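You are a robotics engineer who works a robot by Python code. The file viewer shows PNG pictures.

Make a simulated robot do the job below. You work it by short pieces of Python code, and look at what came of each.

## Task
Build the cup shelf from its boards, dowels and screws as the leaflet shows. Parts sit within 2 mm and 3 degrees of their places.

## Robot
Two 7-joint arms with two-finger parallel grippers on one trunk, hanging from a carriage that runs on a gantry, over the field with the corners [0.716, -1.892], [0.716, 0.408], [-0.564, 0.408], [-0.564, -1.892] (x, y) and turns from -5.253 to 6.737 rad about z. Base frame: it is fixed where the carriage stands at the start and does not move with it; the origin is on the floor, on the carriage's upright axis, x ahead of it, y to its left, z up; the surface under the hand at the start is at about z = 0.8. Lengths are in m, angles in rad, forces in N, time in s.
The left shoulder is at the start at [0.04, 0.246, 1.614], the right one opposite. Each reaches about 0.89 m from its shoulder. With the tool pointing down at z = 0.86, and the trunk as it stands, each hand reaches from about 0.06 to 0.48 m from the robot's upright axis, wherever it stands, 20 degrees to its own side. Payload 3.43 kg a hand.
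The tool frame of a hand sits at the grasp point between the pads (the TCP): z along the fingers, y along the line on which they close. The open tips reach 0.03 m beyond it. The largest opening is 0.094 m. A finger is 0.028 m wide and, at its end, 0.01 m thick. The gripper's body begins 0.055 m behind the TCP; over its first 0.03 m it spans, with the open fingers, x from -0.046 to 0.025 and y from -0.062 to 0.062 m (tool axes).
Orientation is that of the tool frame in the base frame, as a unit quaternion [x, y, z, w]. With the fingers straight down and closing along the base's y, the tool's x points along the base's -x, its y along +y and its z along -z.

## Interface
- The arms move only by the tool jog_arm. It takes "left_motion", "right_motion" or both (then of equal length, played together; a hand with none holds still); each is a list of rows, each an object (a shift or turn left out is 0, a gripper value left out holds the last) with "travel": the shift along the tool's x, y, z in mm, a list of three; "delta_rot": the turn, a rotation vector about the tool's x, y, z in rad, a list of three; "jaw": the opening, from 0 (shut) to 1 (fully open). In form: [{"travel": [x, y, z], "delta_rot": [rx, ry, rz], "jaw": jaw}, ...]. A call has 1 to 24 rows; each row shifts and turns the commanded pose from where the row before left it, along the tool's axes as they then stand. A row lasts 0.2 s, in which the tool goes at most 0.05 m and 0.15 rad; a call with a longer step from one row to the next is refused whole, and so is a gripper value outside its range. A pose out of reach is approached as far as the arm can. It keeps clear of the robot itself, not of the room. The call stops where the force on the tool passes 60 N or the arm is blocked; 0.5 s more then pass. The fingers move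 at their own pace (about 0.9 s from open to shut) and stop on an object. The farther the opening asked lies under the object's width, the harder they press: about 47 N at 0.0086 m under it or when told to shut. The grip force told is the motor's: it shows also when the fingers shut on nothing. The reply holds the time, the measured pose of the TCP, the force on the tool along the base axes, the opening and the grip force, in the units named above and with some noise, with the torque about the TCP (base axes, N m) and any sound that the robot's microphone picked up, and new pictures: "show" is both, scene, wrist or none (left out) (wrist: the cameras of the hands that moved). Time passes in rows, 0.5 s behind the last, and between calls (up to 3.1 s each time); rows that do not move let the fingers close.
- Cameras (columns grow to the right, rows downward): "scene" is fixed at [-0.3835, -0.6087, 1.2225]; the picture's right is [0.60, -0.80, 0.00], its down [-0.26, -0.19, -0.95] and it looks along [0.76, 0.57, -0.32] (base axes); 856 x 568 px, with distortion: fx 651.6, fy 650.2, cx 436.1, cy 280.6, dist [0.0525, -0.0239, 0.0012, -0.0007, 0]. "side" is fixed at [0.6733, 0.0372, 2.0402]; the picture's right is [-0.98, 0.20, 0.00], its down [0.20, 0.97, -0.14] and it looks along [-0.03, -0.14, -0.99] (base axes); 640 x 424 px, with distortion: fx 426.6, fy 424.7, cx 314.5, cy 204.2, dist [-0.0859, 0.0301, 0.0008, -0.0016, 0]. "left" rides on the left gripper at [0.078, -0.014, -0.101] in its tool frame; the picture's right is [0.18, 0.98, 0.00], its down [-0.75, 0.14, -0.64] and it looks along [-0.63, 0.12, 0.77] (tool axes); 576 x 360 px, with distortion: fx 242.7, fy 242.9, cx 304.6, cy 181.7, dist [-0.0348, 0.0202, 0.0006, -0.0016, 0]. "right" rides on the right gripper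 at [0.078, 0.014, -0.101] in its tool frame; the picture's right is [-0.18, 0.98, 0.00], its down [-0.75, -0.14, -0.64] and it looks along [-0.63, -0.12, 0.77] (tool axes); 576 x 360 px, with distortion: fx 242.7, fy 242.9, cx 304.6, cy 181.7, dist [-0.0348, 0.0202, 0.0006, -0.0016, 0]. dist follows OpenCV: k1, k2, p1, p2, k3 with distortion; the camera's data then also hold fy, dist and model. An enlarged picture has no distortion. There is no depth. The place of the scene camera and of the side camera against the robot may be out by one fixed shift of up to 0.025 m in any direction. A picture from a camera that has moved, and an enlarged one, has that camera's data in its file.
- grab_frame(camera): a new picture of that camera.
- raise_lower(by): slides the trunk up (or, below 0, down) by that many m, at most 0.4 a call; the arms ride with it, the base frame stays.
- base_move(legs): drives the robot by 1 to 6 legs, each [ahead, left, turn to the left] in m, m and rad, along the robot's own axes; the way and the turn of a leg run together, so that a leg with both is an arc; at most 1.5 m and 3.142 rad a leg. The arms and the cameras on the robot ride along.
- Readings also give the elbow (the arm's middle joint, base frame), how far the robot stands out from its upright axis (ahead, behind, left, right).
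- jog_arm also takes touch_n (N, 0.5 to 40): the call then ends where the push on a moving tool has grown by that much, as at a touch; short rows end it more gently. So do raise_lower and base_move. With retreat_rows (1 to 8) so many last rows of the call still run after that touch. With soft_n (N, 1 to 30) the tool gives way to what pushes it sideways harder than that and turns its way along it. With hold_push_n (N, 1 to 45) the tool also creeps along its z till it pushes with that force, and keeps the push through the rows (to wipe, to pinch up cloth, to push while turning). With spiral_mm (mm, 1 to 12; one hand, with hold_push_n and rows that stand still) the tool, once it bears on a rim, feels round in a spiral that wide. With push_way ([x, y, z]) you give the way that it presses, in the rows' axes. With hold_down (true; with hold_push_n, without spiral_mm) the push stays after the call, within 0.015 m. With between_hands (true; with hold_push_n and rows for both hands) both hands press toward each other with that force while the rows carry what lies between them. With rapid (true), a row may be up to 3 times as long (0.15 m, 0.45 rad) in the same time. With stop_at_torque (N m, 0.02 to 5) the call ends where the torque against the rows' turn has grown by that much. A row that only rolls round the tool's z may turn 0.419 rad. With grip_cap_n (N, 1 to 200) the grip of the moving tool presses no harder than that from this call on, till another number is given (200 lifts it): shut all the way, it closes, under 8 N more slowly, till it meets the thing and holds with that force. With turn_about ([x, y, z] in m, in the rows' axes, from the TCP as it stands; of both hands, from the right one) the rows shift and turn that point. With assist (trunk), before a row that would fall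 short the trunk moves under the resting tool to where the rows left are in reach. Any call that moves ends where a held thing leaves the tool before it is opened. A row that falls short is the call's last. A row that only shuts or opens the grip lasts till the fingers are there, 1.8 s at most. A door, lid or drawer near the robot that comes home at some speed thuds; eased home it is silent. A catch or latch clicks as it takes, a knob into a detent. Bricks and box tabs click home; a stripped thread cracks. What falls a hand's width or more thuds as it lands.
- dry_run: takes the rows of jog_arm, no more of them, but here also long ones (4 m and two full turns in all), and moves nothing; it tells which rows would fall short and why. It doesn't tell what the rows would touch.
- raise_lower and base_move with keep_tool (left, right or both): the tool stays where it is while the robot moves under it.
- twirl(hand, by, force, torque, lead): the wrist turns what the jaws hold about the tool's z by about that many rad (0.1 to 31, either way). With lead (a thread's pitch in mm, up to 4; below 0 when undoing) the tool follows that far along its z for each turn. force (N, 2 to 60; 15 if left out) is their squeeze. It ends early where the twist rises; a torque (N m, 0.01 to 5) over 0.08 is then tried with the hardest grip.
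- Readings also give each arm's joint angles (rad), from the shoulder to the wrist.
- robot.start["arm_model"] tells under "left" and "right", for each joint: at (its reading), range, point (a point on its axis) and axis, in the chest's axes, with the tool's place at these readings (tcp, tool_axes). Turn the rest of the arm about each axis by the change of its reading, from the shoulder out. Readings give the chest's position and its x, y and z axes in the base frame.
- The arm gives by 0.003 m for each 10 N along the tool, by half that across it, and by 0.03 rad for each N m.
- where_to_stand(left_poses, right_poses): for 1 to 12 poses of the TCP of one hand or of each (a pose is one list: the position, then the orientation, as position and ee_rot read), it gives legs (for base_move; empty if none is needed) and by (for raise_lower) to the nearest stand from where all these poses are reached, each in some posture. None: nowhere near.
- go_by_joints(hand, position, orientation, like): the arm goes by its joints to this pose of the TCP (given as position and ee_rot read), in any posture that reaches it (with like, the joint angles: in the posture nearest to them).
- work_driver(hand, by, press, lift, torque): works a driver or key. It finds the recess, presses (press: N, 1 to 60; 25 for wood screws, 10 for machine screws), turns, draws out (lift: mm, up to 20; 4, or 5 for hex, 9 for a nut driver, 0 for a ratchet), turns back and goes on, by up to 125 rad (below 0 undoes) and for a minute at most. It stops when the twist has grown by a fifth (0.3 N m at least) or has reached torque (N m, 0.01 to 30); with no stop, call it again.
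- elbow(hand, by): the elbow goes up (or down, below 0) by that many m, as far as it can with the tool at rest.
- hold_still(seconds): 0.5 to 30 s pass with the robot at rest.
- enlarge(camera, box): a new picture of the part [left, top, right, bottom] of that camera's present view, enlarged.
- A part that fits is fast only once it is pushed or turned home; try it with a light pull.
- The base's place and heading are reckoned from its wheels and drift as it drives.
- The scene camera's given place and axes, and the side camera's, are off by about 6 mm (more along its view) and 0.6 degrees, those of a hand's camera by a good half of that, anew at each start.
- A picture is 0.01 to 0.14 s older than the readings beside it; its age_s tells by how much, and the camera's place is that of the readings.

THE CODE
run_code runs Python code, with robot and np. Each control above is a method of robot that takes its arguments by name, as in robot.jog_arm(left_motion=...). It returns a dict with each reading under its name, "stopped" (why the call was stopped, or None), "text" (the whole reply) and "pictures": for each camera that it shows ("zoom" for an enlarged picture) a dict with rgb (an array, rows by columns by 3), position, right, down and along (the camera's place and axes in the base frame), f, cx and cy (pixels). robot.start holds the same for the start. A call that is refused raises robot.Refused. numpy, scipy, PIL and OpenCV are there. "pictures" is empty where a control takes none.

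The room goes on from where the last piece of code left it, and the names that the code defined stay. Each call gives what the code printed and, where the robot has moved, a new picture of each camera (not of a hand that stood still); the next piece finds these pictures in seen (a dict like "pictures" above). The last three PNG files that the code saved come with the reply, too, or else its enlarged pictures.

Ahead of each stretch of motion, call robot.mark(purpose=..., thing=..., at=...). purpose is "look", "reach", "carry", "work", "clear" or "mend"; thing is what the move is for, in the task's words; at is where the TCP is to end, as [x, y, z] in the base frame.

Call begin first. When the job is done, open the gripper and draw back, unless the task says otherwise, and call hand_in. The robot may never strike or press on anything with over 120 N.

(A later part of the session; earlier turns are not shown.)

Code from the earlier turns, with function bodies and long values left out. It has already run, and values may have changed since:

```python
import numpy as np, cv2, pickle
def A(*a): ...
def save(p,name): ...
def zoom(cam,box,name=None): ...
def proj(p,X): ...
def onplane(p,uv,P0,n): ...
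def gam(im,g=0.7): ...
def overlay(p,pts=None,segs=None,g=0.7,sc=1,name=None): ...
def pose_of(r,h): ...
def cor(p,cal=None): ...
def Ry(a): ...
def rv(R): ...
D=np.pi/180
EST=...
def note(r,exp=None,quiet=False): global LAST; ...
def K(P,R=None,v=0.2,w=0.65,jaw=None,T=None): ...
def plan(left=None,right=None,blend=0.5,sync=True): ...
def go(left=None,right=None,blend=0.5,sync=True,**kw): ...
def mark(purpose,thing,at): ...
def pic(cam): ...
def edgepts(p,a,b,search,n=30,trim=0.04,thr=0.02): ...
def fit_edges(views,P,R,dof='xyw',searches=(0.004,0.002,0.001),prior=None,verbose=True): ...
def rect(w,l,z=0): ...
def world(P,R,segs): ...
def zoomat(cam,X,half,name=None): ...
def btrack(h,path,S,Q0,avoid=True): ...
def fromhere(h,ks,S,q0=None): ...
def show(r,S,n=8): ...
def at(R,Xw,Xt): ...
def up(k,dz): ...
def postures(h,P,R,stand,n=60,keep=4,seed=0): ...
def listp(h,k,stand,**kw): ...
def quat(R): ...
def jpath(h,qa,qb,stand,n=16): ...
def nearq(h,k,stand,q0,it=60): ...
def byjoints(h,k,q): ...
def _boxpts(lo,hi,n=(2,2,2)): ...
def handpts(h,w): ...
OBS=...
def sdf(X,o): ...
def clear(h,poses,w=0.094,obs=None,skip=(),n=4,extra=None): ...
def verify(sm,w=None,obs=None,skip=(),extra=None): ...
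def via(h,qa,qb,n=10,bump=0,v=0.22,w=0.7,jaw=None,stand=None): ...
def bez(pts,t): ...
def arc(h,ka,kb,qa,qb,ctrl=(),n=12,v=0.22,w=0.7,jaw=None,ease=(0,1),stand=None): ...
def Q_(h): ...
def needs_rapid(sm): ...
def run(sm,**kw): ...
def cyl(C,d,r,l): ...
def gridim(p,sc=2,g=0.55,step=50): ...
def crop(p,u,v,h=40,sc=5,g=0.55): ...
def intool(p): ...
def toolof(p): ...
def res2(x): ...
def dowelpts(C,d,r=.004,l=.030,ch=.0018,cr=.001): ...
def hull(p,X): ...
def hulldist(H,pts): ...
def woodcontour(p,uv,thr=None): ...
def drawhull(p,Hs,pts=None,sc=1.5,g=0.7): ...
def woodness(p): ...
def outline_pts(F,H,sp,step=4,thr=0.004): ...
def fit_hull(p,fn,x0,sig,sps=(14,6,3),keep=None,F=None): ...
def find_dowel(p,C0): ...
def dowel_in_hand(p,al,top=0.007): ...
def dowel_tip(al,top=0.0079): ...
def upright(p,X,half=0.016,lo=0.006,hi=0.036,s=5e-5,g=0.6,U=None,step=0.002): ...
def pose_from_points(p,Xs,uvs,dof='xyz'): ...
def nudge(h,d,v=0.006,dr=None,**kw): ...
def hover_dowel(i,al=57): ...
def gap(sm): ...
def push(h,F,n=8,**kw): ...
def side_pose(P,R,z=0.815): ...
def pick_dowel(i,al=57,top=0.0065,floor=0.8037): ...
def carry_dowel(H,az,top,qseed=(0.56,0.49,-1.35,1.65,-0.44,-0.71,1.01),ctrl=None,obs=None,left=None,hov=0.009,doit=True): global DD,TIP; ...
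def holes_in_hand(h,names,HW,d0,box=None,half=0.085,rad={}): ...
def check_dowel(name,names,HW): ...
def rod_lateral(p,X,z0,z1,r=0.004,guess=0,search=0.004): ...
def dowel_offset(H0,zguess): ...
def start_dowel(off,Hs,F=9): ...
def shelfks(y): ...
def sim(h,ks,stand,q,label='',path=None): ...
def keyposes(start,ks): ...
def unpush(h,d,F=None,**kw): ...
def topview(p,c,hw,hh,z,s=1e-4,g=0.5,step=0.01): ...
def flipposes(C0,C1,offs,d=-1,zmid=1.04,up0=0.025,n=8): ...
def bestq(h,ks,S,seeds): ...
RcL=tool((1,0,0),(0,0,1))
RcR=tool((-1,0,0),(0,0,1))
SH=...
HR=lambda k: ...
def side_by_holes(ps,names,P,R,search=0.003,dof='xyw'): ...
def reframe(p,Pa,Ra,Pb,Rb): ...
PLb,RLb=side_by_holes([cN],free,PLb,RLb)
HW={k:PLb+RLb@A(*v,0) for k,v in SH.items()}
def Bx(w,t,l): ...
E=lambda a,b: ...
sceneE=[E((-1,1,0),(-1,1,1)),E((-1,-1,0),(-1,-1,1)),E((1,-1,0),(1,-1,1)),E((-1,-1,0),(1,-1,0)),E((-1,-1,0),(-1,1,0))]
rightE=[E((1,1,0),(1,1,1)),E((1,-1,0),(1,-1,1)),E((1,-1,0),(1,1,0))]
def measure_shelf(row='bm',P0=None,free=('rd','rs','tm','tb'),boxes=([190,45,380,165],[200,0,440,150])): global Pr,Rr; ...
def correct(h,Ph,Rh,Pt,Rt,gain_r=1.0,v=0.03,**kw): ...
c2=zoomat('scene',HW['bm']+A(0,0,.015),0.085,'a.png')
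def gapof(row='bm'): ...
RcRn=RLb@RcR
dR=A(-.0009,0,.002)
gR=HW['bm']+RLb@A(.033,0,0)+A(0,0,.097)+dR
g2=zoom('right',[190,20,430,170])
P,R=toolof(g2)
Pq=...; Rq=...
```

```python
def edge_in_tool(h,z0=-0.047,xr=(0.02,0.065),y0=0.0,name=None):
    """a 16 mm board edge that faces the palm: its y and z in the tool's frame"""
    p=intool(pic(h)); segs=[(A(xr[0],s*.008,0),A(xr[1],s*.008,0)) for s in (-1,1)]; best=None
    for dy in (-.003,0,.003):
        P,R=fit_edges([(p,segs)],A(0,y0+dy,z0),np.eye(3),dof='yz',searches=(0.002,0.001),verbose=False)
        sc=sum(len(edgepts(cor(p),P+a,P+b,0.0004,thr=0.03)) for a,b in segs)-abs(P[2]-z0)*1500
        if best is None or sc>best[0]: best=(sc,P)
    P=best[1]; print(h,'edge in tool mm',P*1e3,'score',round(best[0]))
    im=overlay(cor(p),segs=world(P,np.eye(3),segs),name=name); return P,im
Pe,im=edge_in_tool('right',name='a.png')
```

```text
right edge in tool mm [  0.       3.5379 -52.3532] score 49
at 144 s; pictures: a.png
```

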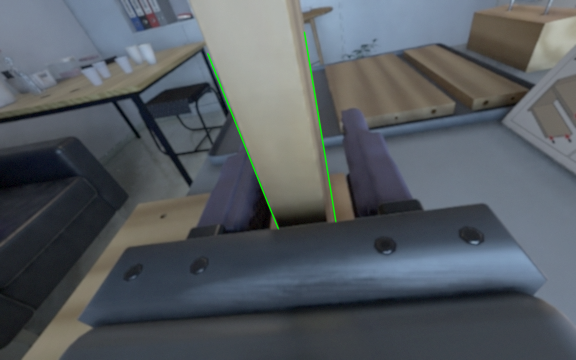

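```python
def edge_in_tool(h,z0=-0.047,xr=(0.02,0.065),y0=0.0,name=None,depth=0.16):
    p=intool(pic(h)); s=1 if h=='right' else -1
    segs=[(A(xr[0],-s*.008,0),A(xr[1],-s*.008,0))]
    P,R=fit_edges([(p,segs)],A(0,y0,z0),np.eye(3),dof='y',searches=(0.005,0.001),verbose=False)
    segs+=[(A(xr[0],s*.008,0),A(xr[1],s*.008,0))]
    P,R=fit_edges([(p,segs)],P,np.eye(3),dof='yz',searches=(0.0009,0.0006),verbose=False)
    print(h,'edge in tool mm',P*1e3); return P,overlay(cor(p),segs=world(P,np.eye(3),segs),name=name)
Pe,im=edge_in_tool('right',name='a.png')
assert abs(Pe[1])<0.004 and abs(Pe[2]+.047)<0.004
P,R=EST['right']
r=go(right=[K(P+R@A(0,Pe[1],0),R,T=0.3),K(None,None,T=0.9,jaw=0.0)],left=[K(EST['left'][0]+A(0,-.0012,0),None,T=0.3)],blend=0,check=False)
```

```text
right edge in tool mm [  0.       1.1684 -46.5153]
L [ 0.4544 -0.0824  1.0774] F [-1.7, -2.4, 41.8] T [-0.22, 0.2, -0.07] w 0.0201 46.8 q [ 1.6   0.25 -2.01  1.86 -1.15 -0.09 -1.53]  off [ 0.1  0.8 -0.3] mm [ 4.  2. -4.] mrad
R [ 0.4869 -0.0817  0.914 ] F [0.3, -1.3, 0.7] T [0.02, -0.22, 0.16] w 0.0201 46.9 q [ 0.58  0.35 -1.64  0.88  0.08  1.05 -2.51]  off [ 0.6 -0.7  0. ] mm [0. 4. 1.] mrad
t 145.8 stand [ 0.49  -0.467  1.538  1.469] stopped: None ["left joints allow a turn about the tool's z of: [1.745, -4.538]", "right joints allow a turn about the tool's z of: [6.283, -1.396]", 'stops so far: 2']
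at 146 s; pictures: scene, right, side, a.png
```

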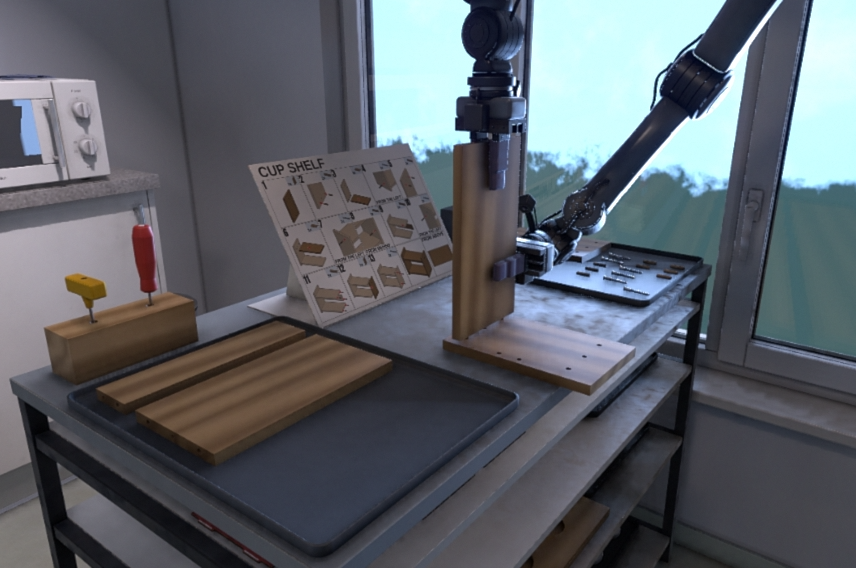

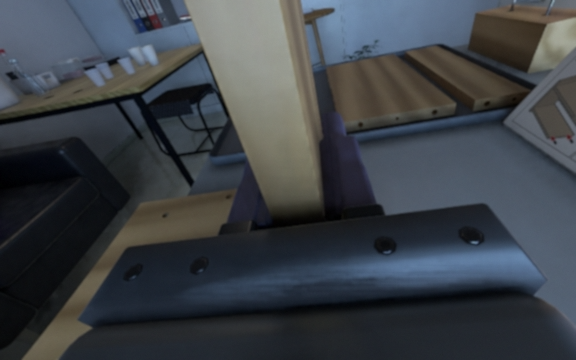

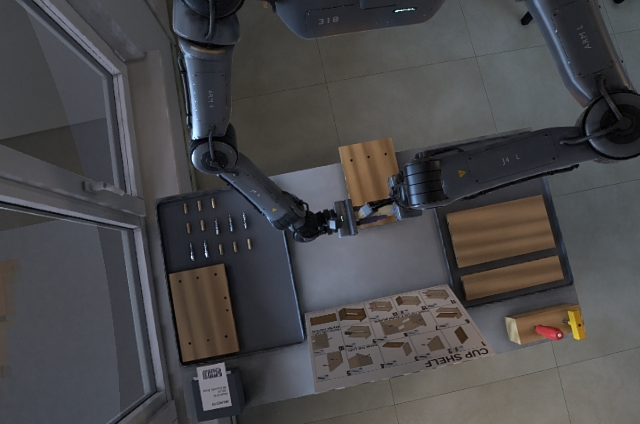

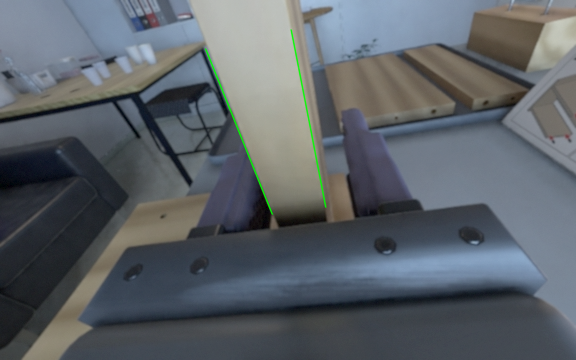

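```python
def both(dl,dr,T=1.2,**kw):
    return go(left=[K(EST['left'][0]+np.asarray(dl,float),None,T=T)],right=[K(EST['right'][0]+np.asarray(dr,float),None,T=T)],blend=0,check=False,**kw)
mark('work','shelf board',[.454,-.083,1.071])
r=both((0,-.0008,-.0065),(0,-.0008,-.012))
save(gapof(),'a.png')
```

```text
L [ 0.4546 -0.0812  1.0719] F [-2.9, -2.0, 45.4] T [-0.19, -0.01, -0.04] w 0.0205 47.0 q [ 1.59  0.25 -2.02  1.85 -1.14 -0.1  -1.54]  off [0.2 2.  1. ] mm [-0.  1. -2.] mrad
R [ 0.488  -0.0818  0.9074] F [7.4, -9.4, 26.4] T [-0.22, -0.24, -0.04] w 0.0201 47.9 q [ 0.57  0.32 -1.64  0.83  0.08  1.08 -2.51]  off [1.1 0.7 5.4] mm [-1.  4.  2.] mrad
t 147.4 stand [ 0.491 -0.469  1.538  1.468] stopped: None ["left joints allow a turn about the tool's z of: [1.745, -4.538]", "right joints allow a turn about the tool's z of: [6.283, -1.222]", 'stops so far: 2']
gap mm 2.27 tilt deg -0.78
at 147 s; pictures: scene, right, left, side, a.png
```

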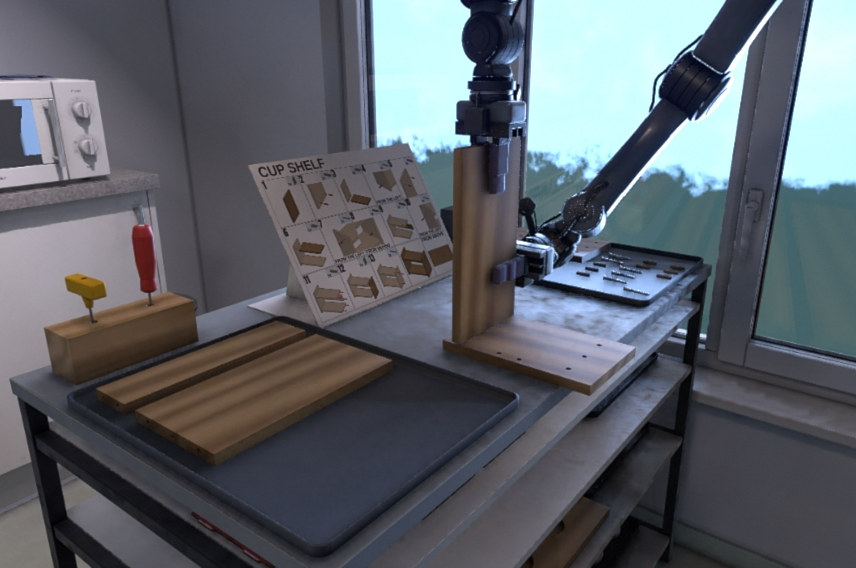

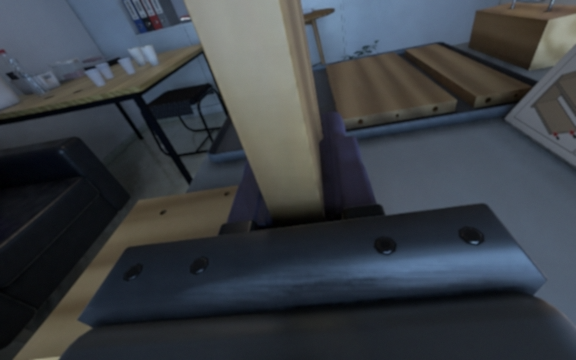

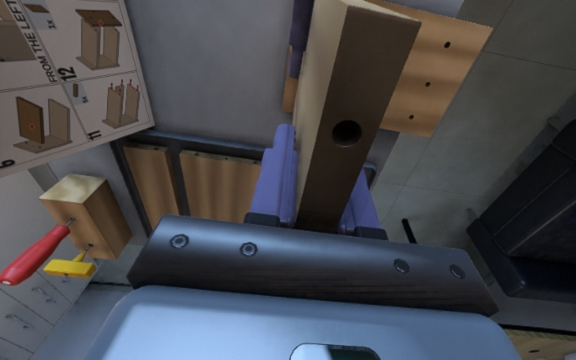

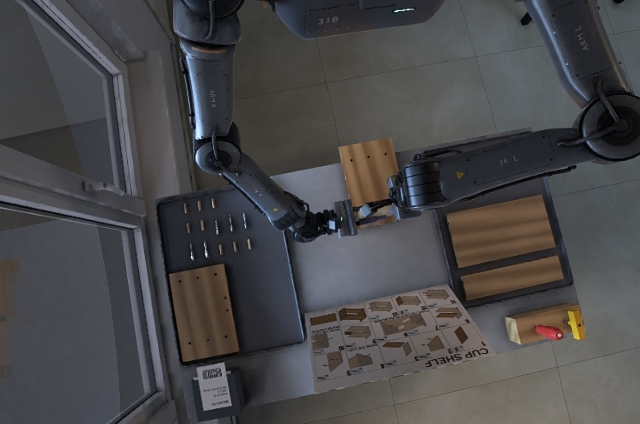

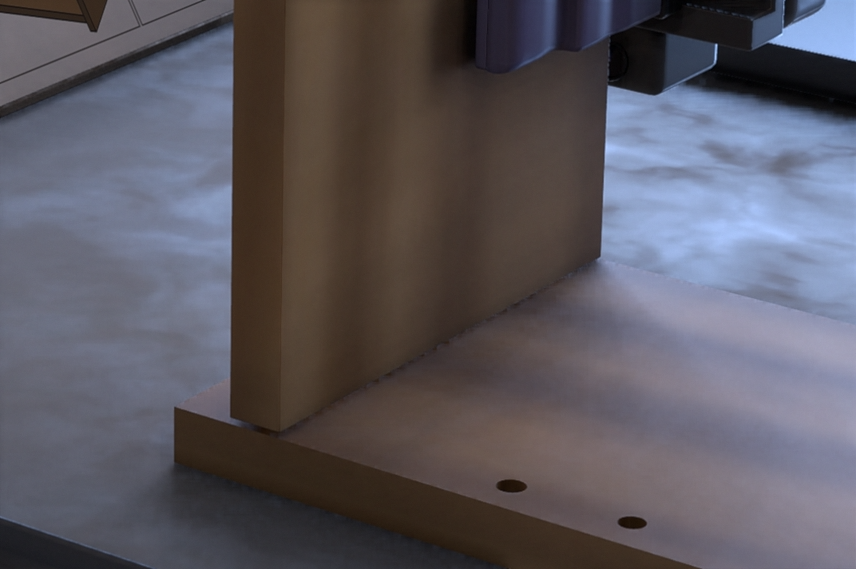

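```python
r=both((-.0003,-.0005,-.003),(.001,-.0018,-.0048),T=0.8)
r=note(robot.hold_still(seconds=0.6))
c2=gapof(); c4=zoomat('scene',HW['bb']+A(-.02,0,.005),0.03)
save(np.hstack([gam(c2['rgb'],.6),upright(c4,HW['bm']+RLb@A(-.08,0,0),U=RLb@A(0,-1,0),hi=.018,lo=.0104,s=5e-5,g=.5)[0][:569] if False else gam(c4['rgb'],.5)]),'a.png')
```

```text
L [ 0.4542 -0.0816  1.069 ] F [-2.6, -1.8, 45.4] T [-0.28, -0.02, -0.01] w 0.0204 47.0 q [ 1.58  0.25 -2.02  1.85 -1.14 -0.1  -1.54]  off [-0.2  0.2  0.3] mm [ 0. -2.  2.] mrad
R [ 0.4876 -0.0812  0.9085] F [8.0, -11.1, 41.3] T [-0.34, -0.6, -0.06] w 0.0201 46.6 q [ 0.57  0.32 -1.64  0.83  0.09  1.07 -2.51]  off [-1.4  2.4  5.9] mm [-0. -3. -0.] mrad
t 148.6 stand [ 0.491 -0.468  1.538  1.468] stopped: None ["left joints allow a turn about the tool's z of: [1.745, -4.538]", "right joints allow a turn about the tool's z of: [6.283, -1.222]", 'stops so far: 2']
L [ 0.4541 -0.0815  1.0691] F [-2.4, -2.0, 45.2] T [-0.26, -0.08, 0.0] w 0.0202 47.0 q [ 1.58  0.25 -2.02  1.85 -1.14 -0.1  -1.54] 
R [ 0.4876 -0.0812  0.9085] F [7.2, -10.9, 40.4] T [-0.34, -0.55, -0.04] w 0.0201 48.0 q [ 0.57  0.32 -1.64  0.83  0.09  1.07 -2.51] 
t 149.2 stand [ 0.491 -0.468  1.538  1.468] stopped: None ['stops so far: 2']
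gap mm 1.54 tilt deg -0.83
at 149 s; pictures: scene, right, side, a.png
```

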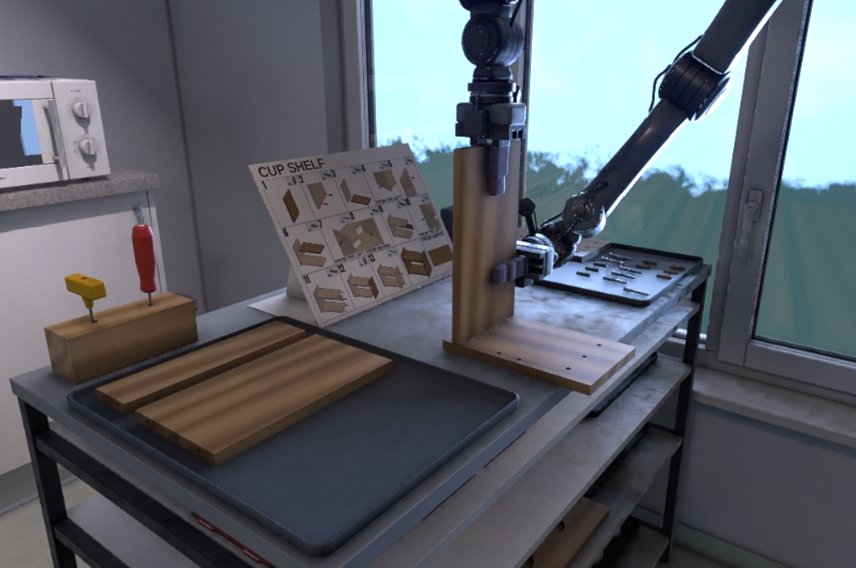

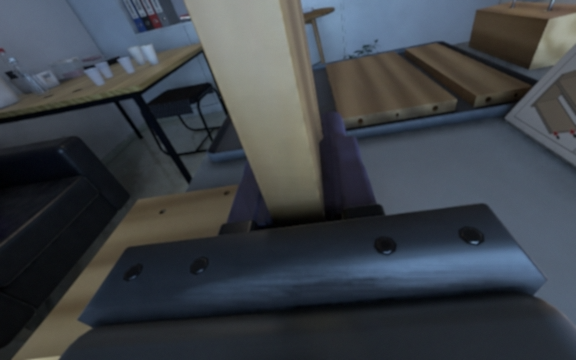

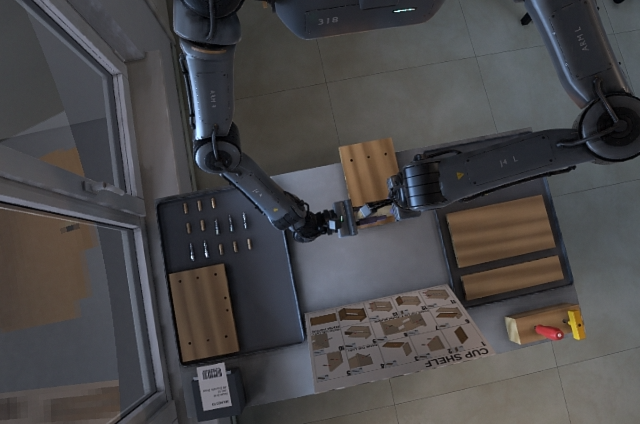

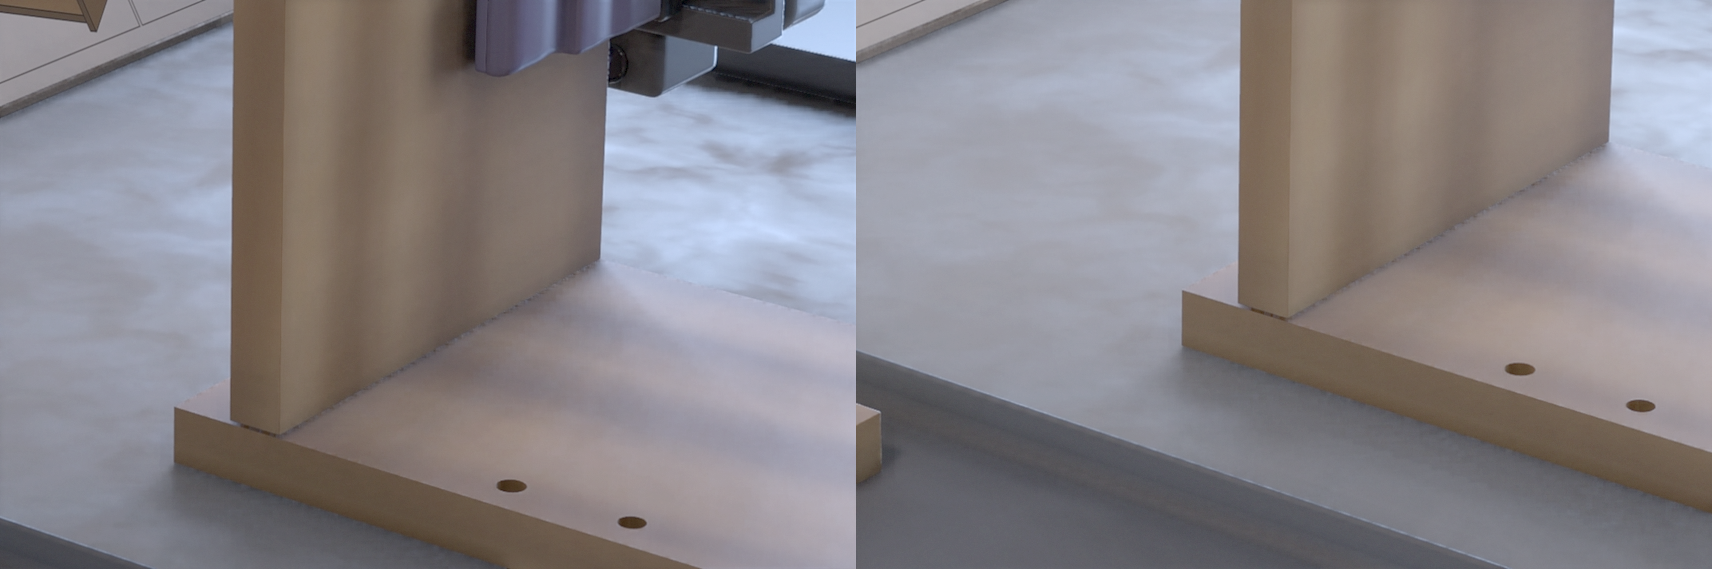

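```python
ub=proj(cor(c2),HW['bm']+RLb@A(-.08,0,0)); uf=proj(cor(c2),HW['bm']+RLb@A(.08,-.008,0))
save(np.hstack([crop(c2,*ub,h=45,sc=7,g=.5),crop(c2,*uf,h=45,sc=7,g=.5)]),'a.png')
```

```text
at 149 s; pictures: a.png
```

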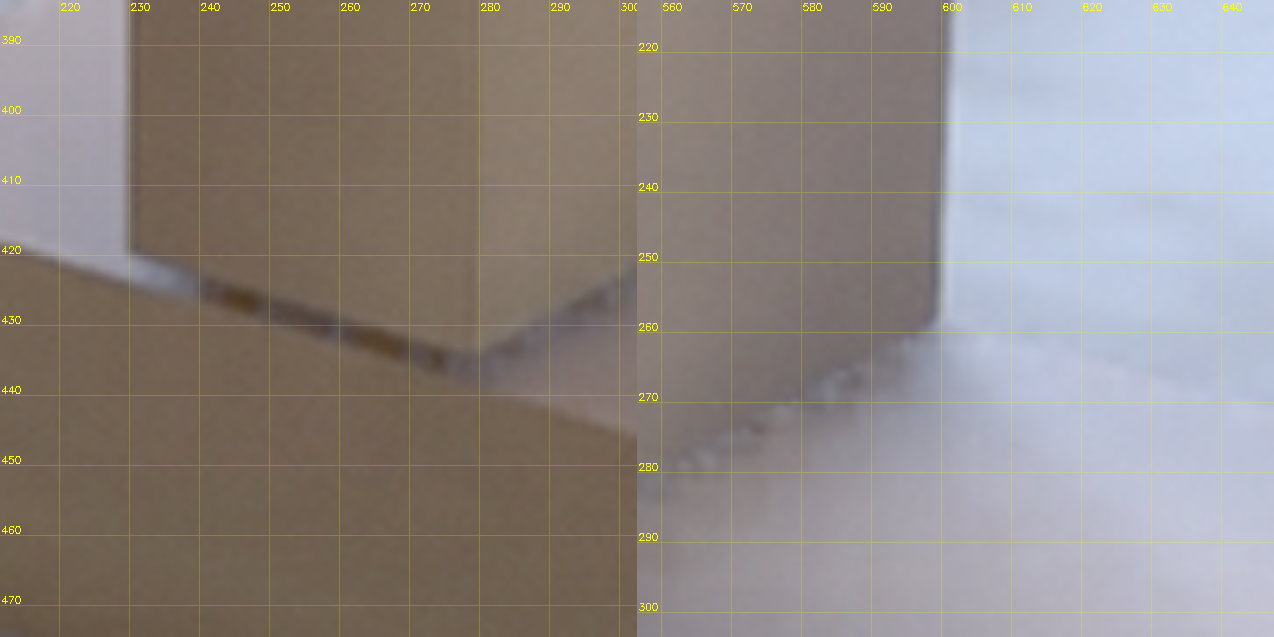

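```python
r=both((-.003,0,-.001),(.001,-.002,0.001),T=0.8)
c2=gapof(); ub=proj(cor(c2),HW['bm']+RLb@A(-.08,0,0)); uf=proj(cor(c2),HW['bm']+RLb@A(.08,-.008,0))
save(np.hstack([crop(c2,*ub,h=45,sc=5,g=.5),crop(c2,*uf,h=45,sc=5,g=.5)]),'a.png')
```

```text
L [ 0.4547 -0.0807  1.0682] F [3.5, -4.7, 45.4] T [-0.19, -0.03, 0.0] w 0.0202 47.7 q [ 1.58  0.25 -2.03  1.85 -1.13 -0.1  -1.54]  off [3.6 0.8 0.1] mm [-0. -2.  0.] mrad
R [ 0.4874 -0.0811  0.9084] F [0.5, -1.3, 27.9] T [-0.38, -0.49, 0.13] w 0.0201 47.0 q [ 0.57  0.32 -1.64  0.84  0.09  1.07 -2.51]  off [-1.2  2.1 -1.1] mm [-1. -3.  1.] mrad
t 150.2 stand [ 0.491 -0.468  1.538  1.468] stopped: None ["left joints allow a turn about the tool's z of: [1.571, -4.712]", "right joints allow a turn about the tool's z of: [6.283, -1.222]", 'stops so far: 2']
gap mm 1.55 tilt deg -1.12
at 150 s; pictures: scene, right, side, a.png
```

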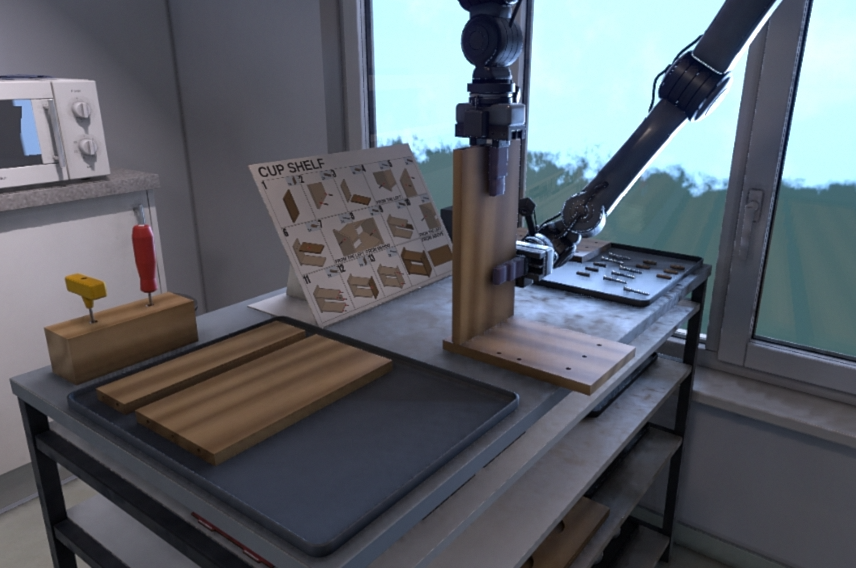

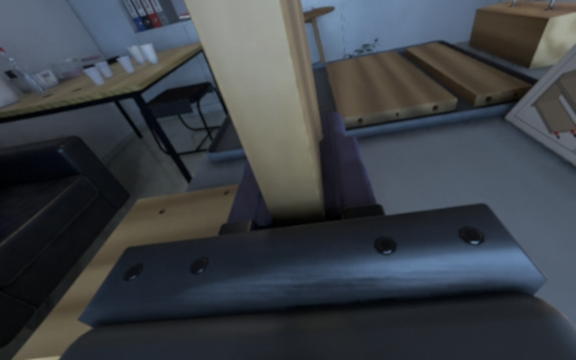

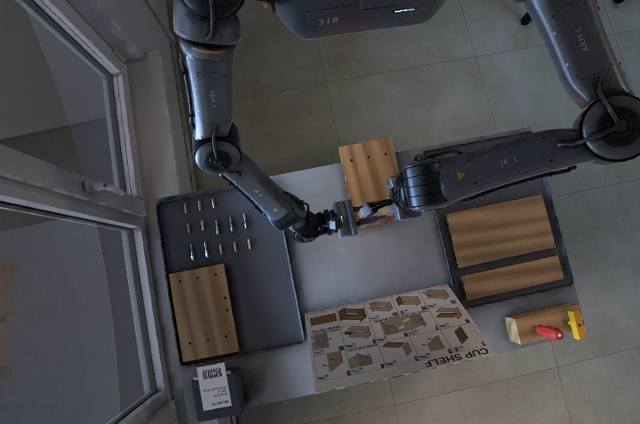

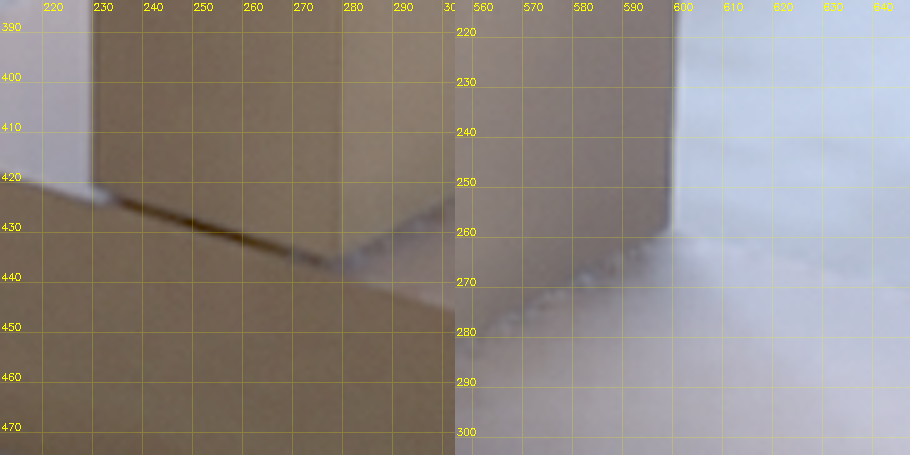

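```python
r=both((-.002,-.0008,-.0012),(0.0005,-.0006,-0.0035),T=0.8)
c2=gapof(); save(np.hstack([crop(c2,*ub,h=45,sc=5,g=.5),crop(c2,*uf,h=45,sc=5,g=.5)]),'a.png')
```

```text
L [ 0.453  -0.0818  1.0667] F [5.3, -3.2, 43.9] T [-0.19, 0.02, -0.04] w 0.0202 47.0 q [ 1.58  0.26 -2.03  1.85 -1.13 -0.11 -1.54]  off [ 0.6 -0.7 -0.7] mm [ 2. -0. -0.] mrad
R [ 0.4871 -0.0812  0.9082] F [4.4, -7.6, 44.9] T [-0.35, -0.75, -0.08] w 0.0202 47.5 q [ 0.57  0.32 -1.64  0.84  0.09  1.07 -2.51]  off [-0.8  0.5  3.3] mm [ 3. -3.  0.] mrad
t 151.2 stand [ 0.491 -0.466  1.538  1.468] stopped: None ["left joints allow a turn about the tool's z of: [1.571, -4.712]", "right joints allow a turn about the tool's z of: [6.283, -1.222]", 'stops so far: 2']
gap mm 0.59 tilt deg -0.63
at 151 s; pictures: scene, right, side, a.png
```

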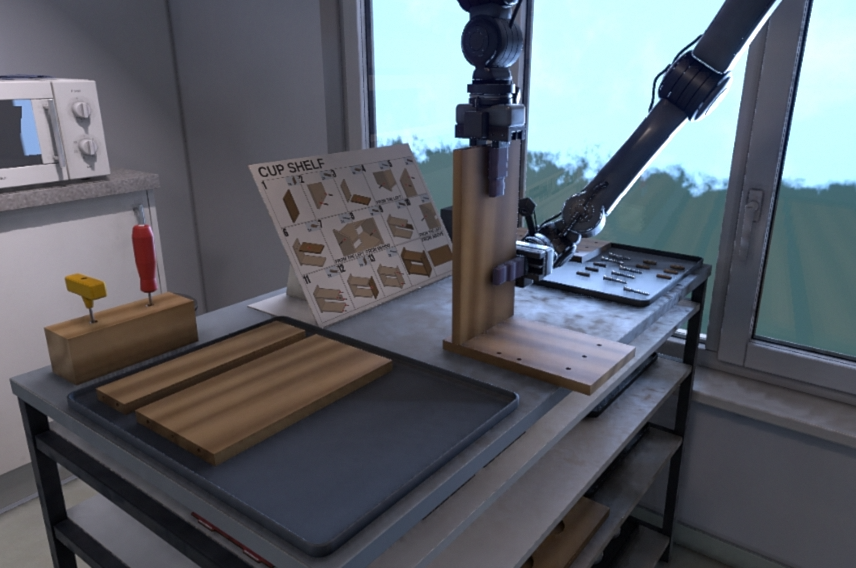

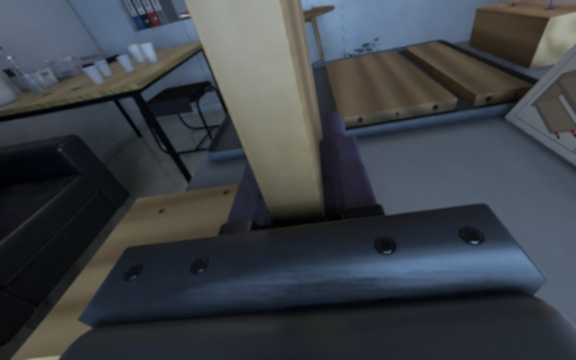

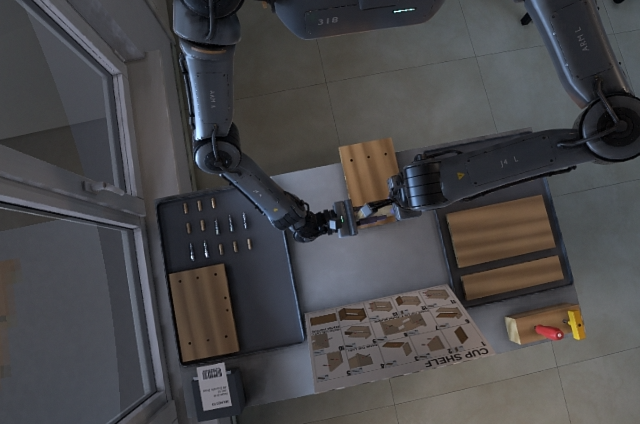

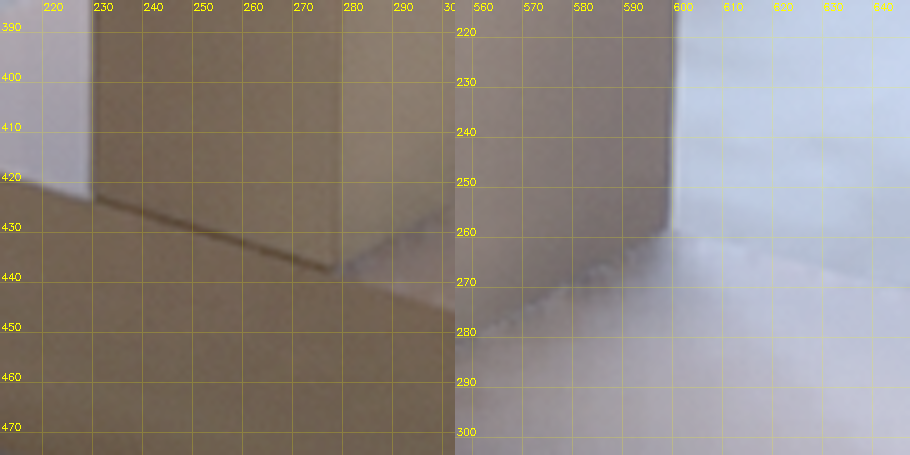

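```python
mark('clear','shelf board',EST['left'][0]+A(0,0,.02))
PLm,PRm=EST['left'][0].copy(),EST['right'][0].copy()
r=both((.004,.004,.0145),(-.002,.004,.0098),T=1.0)
EST['left']=pose_of(r,'left'); EST['right']=pose_of(r,'right')
cN=zoomat('scene',PLb+A(0,.02,.01),0.15); PLb,RLb=side_by_holes([cN],['rd','rs','tf','tm','tb'],PLb,RLb); HW={k:PLb+RLb@A(*v,0) for k,v in SH.items()}
OBS['sideL']=(PLb-A(0,0,.008),RLb,A(.08,.125,.008)); OBS['shelfB']=(HW['bm']+A(0,0,.14925),RLb,A(.08,.008,.14925))
RcLn=RLb@RcL; gL=HW['bm']+RLb@A(-.033,0,0); gL[2]=EST['right'][0][2]-0.001; P,R=EST['left']
ks=[K(None,None,T=0.5,jaw=0.5),K(P+A(-.04,0,.035),Ry(-20*D)@R,v=0.15),K(A(gL[0]-.085,gL[1],1.06),Ry(-60*D)@R,v=0.2),K(gL+RLb@A(-.085,0,.015),RcLn,v=0.2),K(gL,RcLn,v=0.1)]
sm=plan(left=ks,blend=0.5); verify(sm,w={'left':.047})
```

```text
L [ 0.4532 -0.0825  1.0663] F [0.4, -2.9, 10.5] T [0.04, -0.9, 0.06] w 0.0202 46.9 q [ 1.58  0.26 -2.03  1.85 -1.13 -0.11 -1.54]  off [ -3.8  -4.7 -14.9] mm [ 1. -0. -0.] mrad
R [ 0.4871 -0.0813  0.9081] F [-0.7, 2.3, 3.3] T [-0.08, 0.54, 0.28] w 0.0203 46.6 q [ 0.58  0.32 -1.64  0.84  0.09  1.06 -2.51]  off [ 2.  -4.1 -9.9] mm [-1. -3.  1.] mrad
t 152.4 stand [ 0.49  -0.469  1.538  1.468] stopped: None ["left joints allow a turn about the tool's z of: [1.745, -4.538]", "right joints allow a turn about the tool's z of: [6.283, -1.222]", 'stops so far: 2']
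side by holes [ 0.4525 -0.1811  0.815 ] [ 0.    0.   -0.41] 5 max px 0.36
left 22 rows; margin 0.33 at 1 q end [ 0.56  0.49 -1.71  0.87  0.37  1.15 -2.3 ] elbow z min 1.2
     [(0.0077, 'body', 'shelfB', 0), (0.0144, 'fingers', 'shelfB', 6), (0.0144, 'tips', 'shelfB', 6), (0.0261, 'wrist', 'tray1', 21)]
at 152 s; pictures: scene, right, side, 334_zoom.png
```

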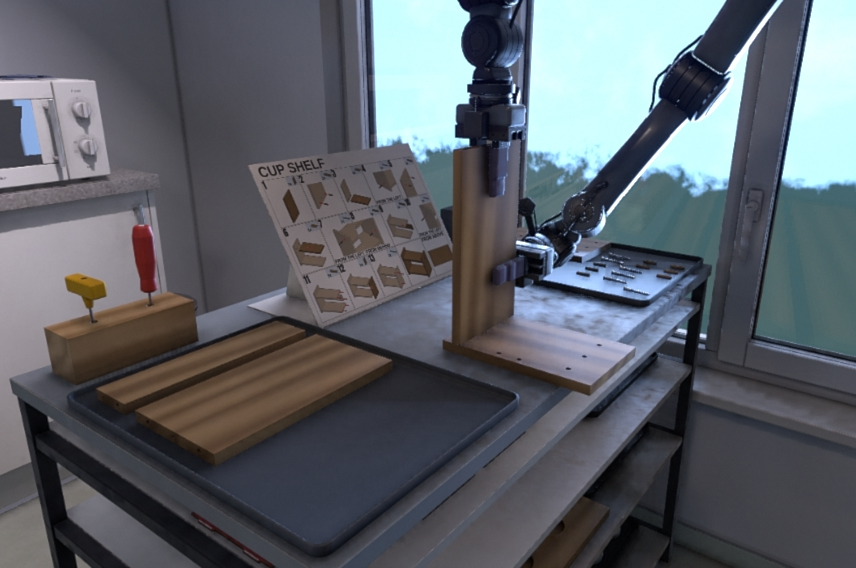

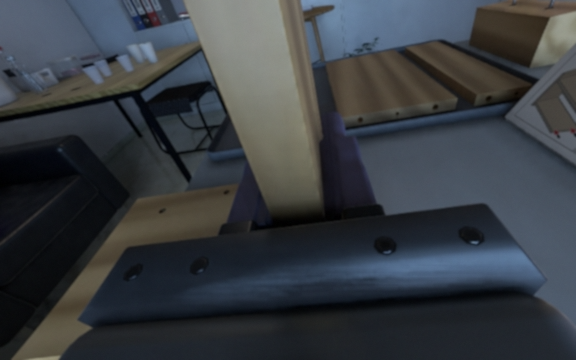

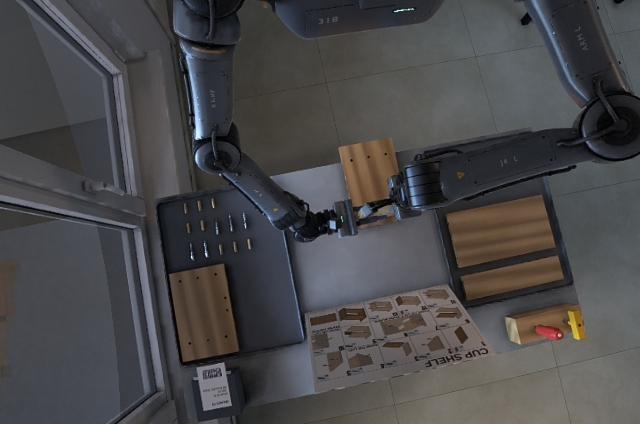

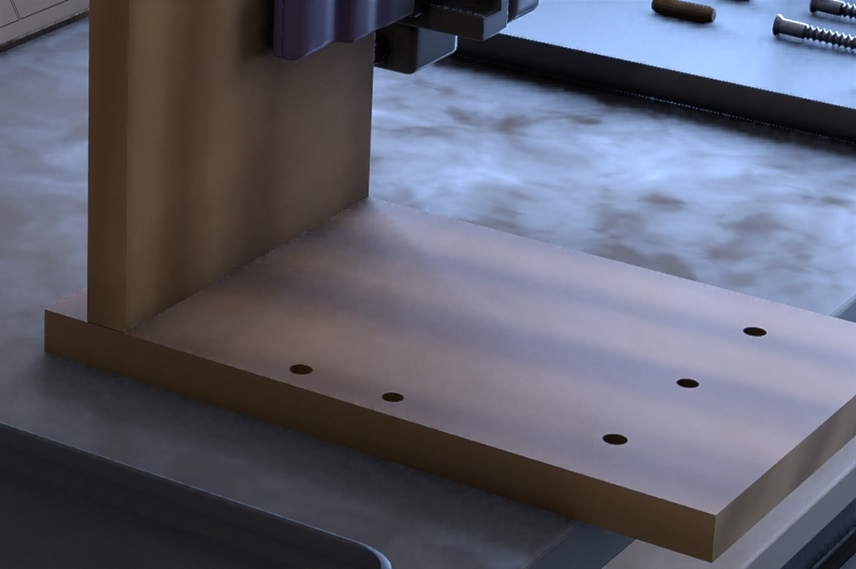

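```python
import glob, time
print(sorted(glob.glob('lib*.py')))
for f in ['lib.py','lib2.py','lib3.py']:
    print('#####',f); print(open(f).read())
```

```text
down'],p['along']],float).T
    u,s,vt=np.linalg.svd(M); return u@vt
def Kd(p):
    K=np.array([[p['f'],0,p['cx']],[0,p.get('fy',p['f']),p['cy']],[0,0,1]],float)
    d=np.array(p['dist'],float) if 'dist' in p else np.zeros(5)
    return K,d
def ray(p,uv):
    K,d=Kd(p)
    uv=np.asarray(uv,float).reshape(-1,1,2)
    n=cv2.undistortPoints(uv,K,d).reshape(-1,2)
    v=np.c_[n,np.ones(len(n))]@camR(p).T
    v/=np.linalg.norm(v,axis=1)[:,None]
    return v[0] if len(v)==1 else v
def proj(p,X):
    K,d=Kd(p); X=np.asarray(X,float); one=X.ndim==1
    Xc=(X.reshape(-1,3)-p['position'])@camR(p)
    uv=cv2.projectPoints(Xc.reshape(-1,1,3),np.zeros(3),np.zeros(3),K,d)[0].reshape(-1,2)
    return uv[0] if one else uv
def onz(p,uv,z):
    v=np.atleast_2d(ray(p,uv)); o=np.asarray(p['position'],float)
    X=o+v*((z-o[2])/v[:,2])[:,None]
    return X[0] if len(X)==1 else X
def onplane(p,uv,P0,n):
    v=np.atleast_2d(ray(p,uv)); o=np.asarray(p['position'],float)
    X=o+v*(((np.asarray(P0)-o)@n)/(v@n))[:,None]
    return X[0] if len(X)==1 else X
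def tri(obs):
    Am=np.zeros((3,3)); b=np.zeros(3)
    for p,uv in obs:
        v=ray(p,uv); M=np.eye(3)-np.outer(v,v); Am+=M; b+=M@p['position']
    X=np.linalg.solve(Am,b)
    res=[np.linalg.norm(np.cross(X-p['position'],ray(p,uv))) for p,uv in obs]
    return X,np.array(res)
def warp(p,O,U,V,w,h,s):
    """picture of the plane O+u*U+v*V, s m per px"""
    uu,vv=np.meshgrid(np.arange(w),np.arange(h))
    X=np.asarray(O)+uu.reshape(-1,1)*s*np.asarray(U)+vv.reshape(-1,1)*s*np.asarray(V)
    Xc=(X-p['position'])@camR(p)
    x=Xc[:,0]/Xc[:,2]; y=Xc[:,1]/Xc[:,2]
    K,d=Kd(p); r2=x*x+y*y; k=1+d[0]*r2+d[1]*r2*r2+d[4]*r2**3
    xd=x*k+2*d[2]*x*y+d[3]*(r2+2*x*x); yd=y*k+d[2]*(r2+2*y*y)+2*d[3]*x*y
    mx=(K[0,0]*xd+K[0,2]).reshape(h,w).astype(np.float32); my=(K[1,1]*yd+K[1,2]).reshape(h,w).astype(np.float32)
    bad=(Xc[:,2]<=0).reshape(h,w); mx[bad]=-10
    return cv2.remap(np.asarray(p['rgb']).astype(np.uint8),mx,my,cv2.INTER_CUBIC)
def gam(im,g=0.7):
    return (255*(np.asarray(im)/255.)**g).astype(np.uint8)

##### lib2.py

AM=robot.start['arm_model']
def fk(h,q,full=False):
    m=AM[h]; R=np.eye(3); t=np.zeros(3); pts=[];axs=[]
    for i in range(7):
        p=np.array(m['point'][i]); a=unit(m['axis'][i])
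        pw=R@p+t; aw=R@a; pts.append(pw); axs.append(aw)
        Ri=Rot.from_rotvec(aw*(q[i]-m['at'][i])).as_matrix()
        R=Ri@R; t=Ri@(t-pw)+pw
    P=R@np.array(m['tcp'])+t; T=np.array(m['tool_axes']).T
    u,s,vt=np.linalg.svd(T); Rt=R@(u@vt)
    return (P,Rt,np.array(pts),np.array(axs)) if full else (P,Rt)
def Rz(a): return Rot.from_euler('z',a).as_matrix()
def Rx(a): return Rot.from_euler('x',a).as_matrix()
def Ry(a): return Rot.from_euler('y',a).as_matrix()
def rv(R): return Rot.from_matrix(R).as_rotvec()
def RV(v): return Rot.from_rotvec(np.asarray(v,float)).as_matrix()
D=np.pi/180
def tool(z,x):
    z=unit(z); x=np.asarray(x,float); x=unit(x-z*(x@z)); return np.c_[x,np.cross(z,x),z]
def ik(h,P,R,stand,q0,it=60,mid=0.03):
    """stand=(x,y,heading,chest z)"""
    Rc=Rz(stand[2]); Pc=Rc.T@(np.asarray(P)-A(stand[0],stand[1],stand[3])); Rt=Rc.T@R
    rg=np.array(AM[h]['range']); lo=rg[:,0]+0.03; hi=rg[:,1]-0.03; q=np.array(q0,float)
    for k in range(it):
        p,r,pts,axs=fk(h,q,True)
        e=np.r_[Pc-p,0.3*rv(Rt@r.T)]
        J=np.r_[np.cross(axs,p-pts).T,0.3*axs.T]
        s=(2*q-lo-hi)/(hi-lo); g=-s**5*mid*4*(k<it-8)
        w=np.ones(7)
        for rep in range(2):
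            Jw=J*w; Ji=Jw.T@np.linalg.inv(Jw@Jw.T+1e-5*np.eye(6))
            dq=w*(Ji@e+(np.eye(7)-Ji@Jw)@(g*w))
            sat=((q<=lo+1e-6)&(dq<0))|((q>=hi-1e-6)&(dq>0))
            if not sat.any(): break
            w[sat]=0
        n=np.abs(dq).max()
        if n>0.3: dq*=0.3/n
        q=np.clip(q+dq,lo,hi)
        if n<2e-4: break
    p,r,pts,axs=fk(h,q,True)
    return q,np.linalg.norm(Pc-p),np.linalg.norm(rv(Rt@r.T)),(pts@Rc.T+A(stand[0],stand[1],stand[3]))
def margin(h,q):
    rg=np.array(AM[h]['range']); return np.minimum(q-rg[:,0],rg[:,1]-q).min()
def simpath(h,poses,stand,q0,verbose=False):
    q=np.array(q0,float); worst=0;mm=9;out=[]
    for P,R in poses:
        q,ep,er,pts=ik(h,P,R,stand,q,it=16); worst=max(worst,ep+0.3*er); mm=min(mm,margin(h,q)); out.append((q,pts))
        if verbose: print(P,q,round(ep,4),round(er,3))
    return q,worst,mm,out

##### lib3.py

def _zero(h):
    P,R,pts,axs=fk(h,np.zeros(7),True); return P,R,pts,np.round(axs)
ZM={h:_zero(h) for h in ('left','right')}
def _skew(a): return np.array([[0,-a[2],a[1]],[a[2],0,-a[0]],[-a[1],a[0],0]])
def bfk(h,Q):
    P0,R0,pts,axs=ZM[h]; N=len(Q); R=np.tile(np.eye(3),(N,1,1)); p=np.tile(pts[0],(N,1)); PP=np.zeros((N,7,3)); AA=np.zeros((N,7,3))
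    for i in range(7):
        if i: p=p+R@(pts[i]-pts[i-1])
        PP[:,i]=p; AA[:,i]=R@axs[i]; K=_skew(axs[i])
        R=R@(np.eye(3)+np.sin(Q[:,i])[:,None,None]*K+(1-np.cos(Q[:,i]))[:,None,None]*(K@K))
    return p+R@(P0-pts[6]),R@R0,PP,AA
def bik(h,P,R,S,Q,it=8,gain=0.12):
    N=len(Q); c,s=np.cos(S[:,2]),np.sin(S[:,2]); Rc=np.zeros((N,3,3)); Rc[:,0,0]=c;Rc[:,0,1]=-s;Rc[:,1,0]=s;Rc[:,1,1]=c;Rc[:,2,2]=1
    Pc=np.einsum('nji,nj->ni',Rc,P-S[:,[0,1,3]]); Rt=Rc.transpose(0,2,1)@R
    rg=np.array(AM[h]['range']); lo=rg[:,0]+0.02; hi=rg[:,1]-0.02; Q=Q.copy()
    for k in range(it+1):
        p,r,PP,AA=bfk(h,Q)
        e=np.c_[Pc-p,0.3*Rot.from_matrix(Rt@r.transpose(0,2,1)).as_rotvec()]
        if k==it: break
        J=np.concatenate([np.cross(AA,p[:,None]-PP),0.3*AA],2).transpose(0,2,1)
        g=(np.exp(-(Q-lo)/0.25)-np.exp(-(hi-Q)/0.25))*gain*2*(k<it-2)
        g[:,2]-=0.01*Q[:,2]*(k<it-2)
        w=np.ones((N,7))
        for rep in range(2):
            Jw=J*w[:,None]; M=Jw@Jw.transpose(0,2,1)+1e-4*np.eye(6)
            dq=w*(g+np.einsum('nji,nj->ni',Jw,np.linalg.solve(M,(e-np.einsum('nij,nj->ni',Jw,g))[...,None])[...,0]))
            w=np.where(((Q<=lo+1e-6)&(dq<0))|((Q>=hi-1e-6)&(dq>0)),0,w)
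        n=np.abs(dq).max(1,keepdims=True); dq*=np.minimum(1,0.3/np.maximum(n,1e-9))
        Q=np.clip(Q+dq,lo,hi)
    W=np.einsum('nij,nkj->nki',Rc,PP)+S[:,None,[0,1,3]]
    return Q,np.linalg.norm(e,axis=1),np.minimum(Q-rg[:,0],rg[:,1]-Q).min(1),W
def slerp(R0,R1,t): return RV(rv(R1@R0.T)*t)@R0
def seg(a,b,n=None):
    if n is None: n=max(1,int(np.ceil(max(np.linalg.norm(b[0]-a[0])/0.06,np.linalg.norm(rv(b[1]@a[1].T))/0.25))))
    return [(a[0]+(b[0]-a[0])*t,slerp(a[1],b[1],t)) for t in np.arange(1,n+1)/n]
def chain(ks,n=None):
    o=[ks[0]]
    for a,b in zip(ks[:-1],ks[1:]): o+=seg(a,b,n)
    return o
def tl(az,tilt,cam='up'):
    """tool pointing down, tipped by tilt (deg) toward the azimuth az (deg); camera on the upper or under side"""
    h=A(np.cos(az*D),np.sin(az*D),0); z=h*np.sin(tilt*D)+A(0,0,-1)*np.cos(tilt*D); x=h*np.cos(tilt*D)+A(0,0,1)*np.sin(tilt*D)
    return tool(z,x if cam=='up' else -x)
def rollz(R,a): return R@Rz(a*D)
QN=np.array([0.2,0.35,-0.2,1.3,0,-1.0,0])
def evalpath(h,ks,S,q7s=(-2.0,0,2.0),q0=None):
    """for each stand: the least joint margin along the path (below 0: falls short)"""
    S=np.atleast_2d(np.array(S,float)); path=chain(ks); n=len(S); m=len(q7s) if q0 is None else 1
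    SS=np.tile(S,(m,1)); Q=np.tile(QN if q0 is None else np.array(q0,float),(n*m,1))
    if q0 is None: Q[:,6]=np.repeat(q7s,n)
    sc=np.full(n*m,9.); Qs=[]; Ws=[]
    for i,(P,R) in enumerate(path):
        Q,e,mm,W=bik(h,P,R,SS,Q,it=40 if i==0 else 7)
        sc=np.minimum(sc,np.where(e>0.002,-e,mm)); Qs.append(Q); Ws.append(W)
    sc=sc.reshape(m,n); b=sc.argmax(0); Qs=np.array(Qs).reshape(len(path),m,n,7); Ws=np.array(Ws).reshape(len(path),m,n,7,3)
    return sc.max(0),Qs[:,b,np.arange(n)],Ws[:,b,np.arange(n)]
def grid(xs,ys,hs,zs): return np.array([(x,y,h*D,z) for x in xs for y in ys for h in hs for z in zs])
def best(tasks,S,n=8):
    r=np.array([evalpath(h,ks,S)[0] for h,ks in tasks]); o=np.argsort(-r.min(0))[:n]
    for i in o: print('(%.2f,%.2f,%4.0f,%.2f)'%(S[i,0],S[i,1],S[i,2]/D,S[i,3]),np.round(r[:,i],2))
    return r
at 152 s; pictures: none, as the robot has not moved
```

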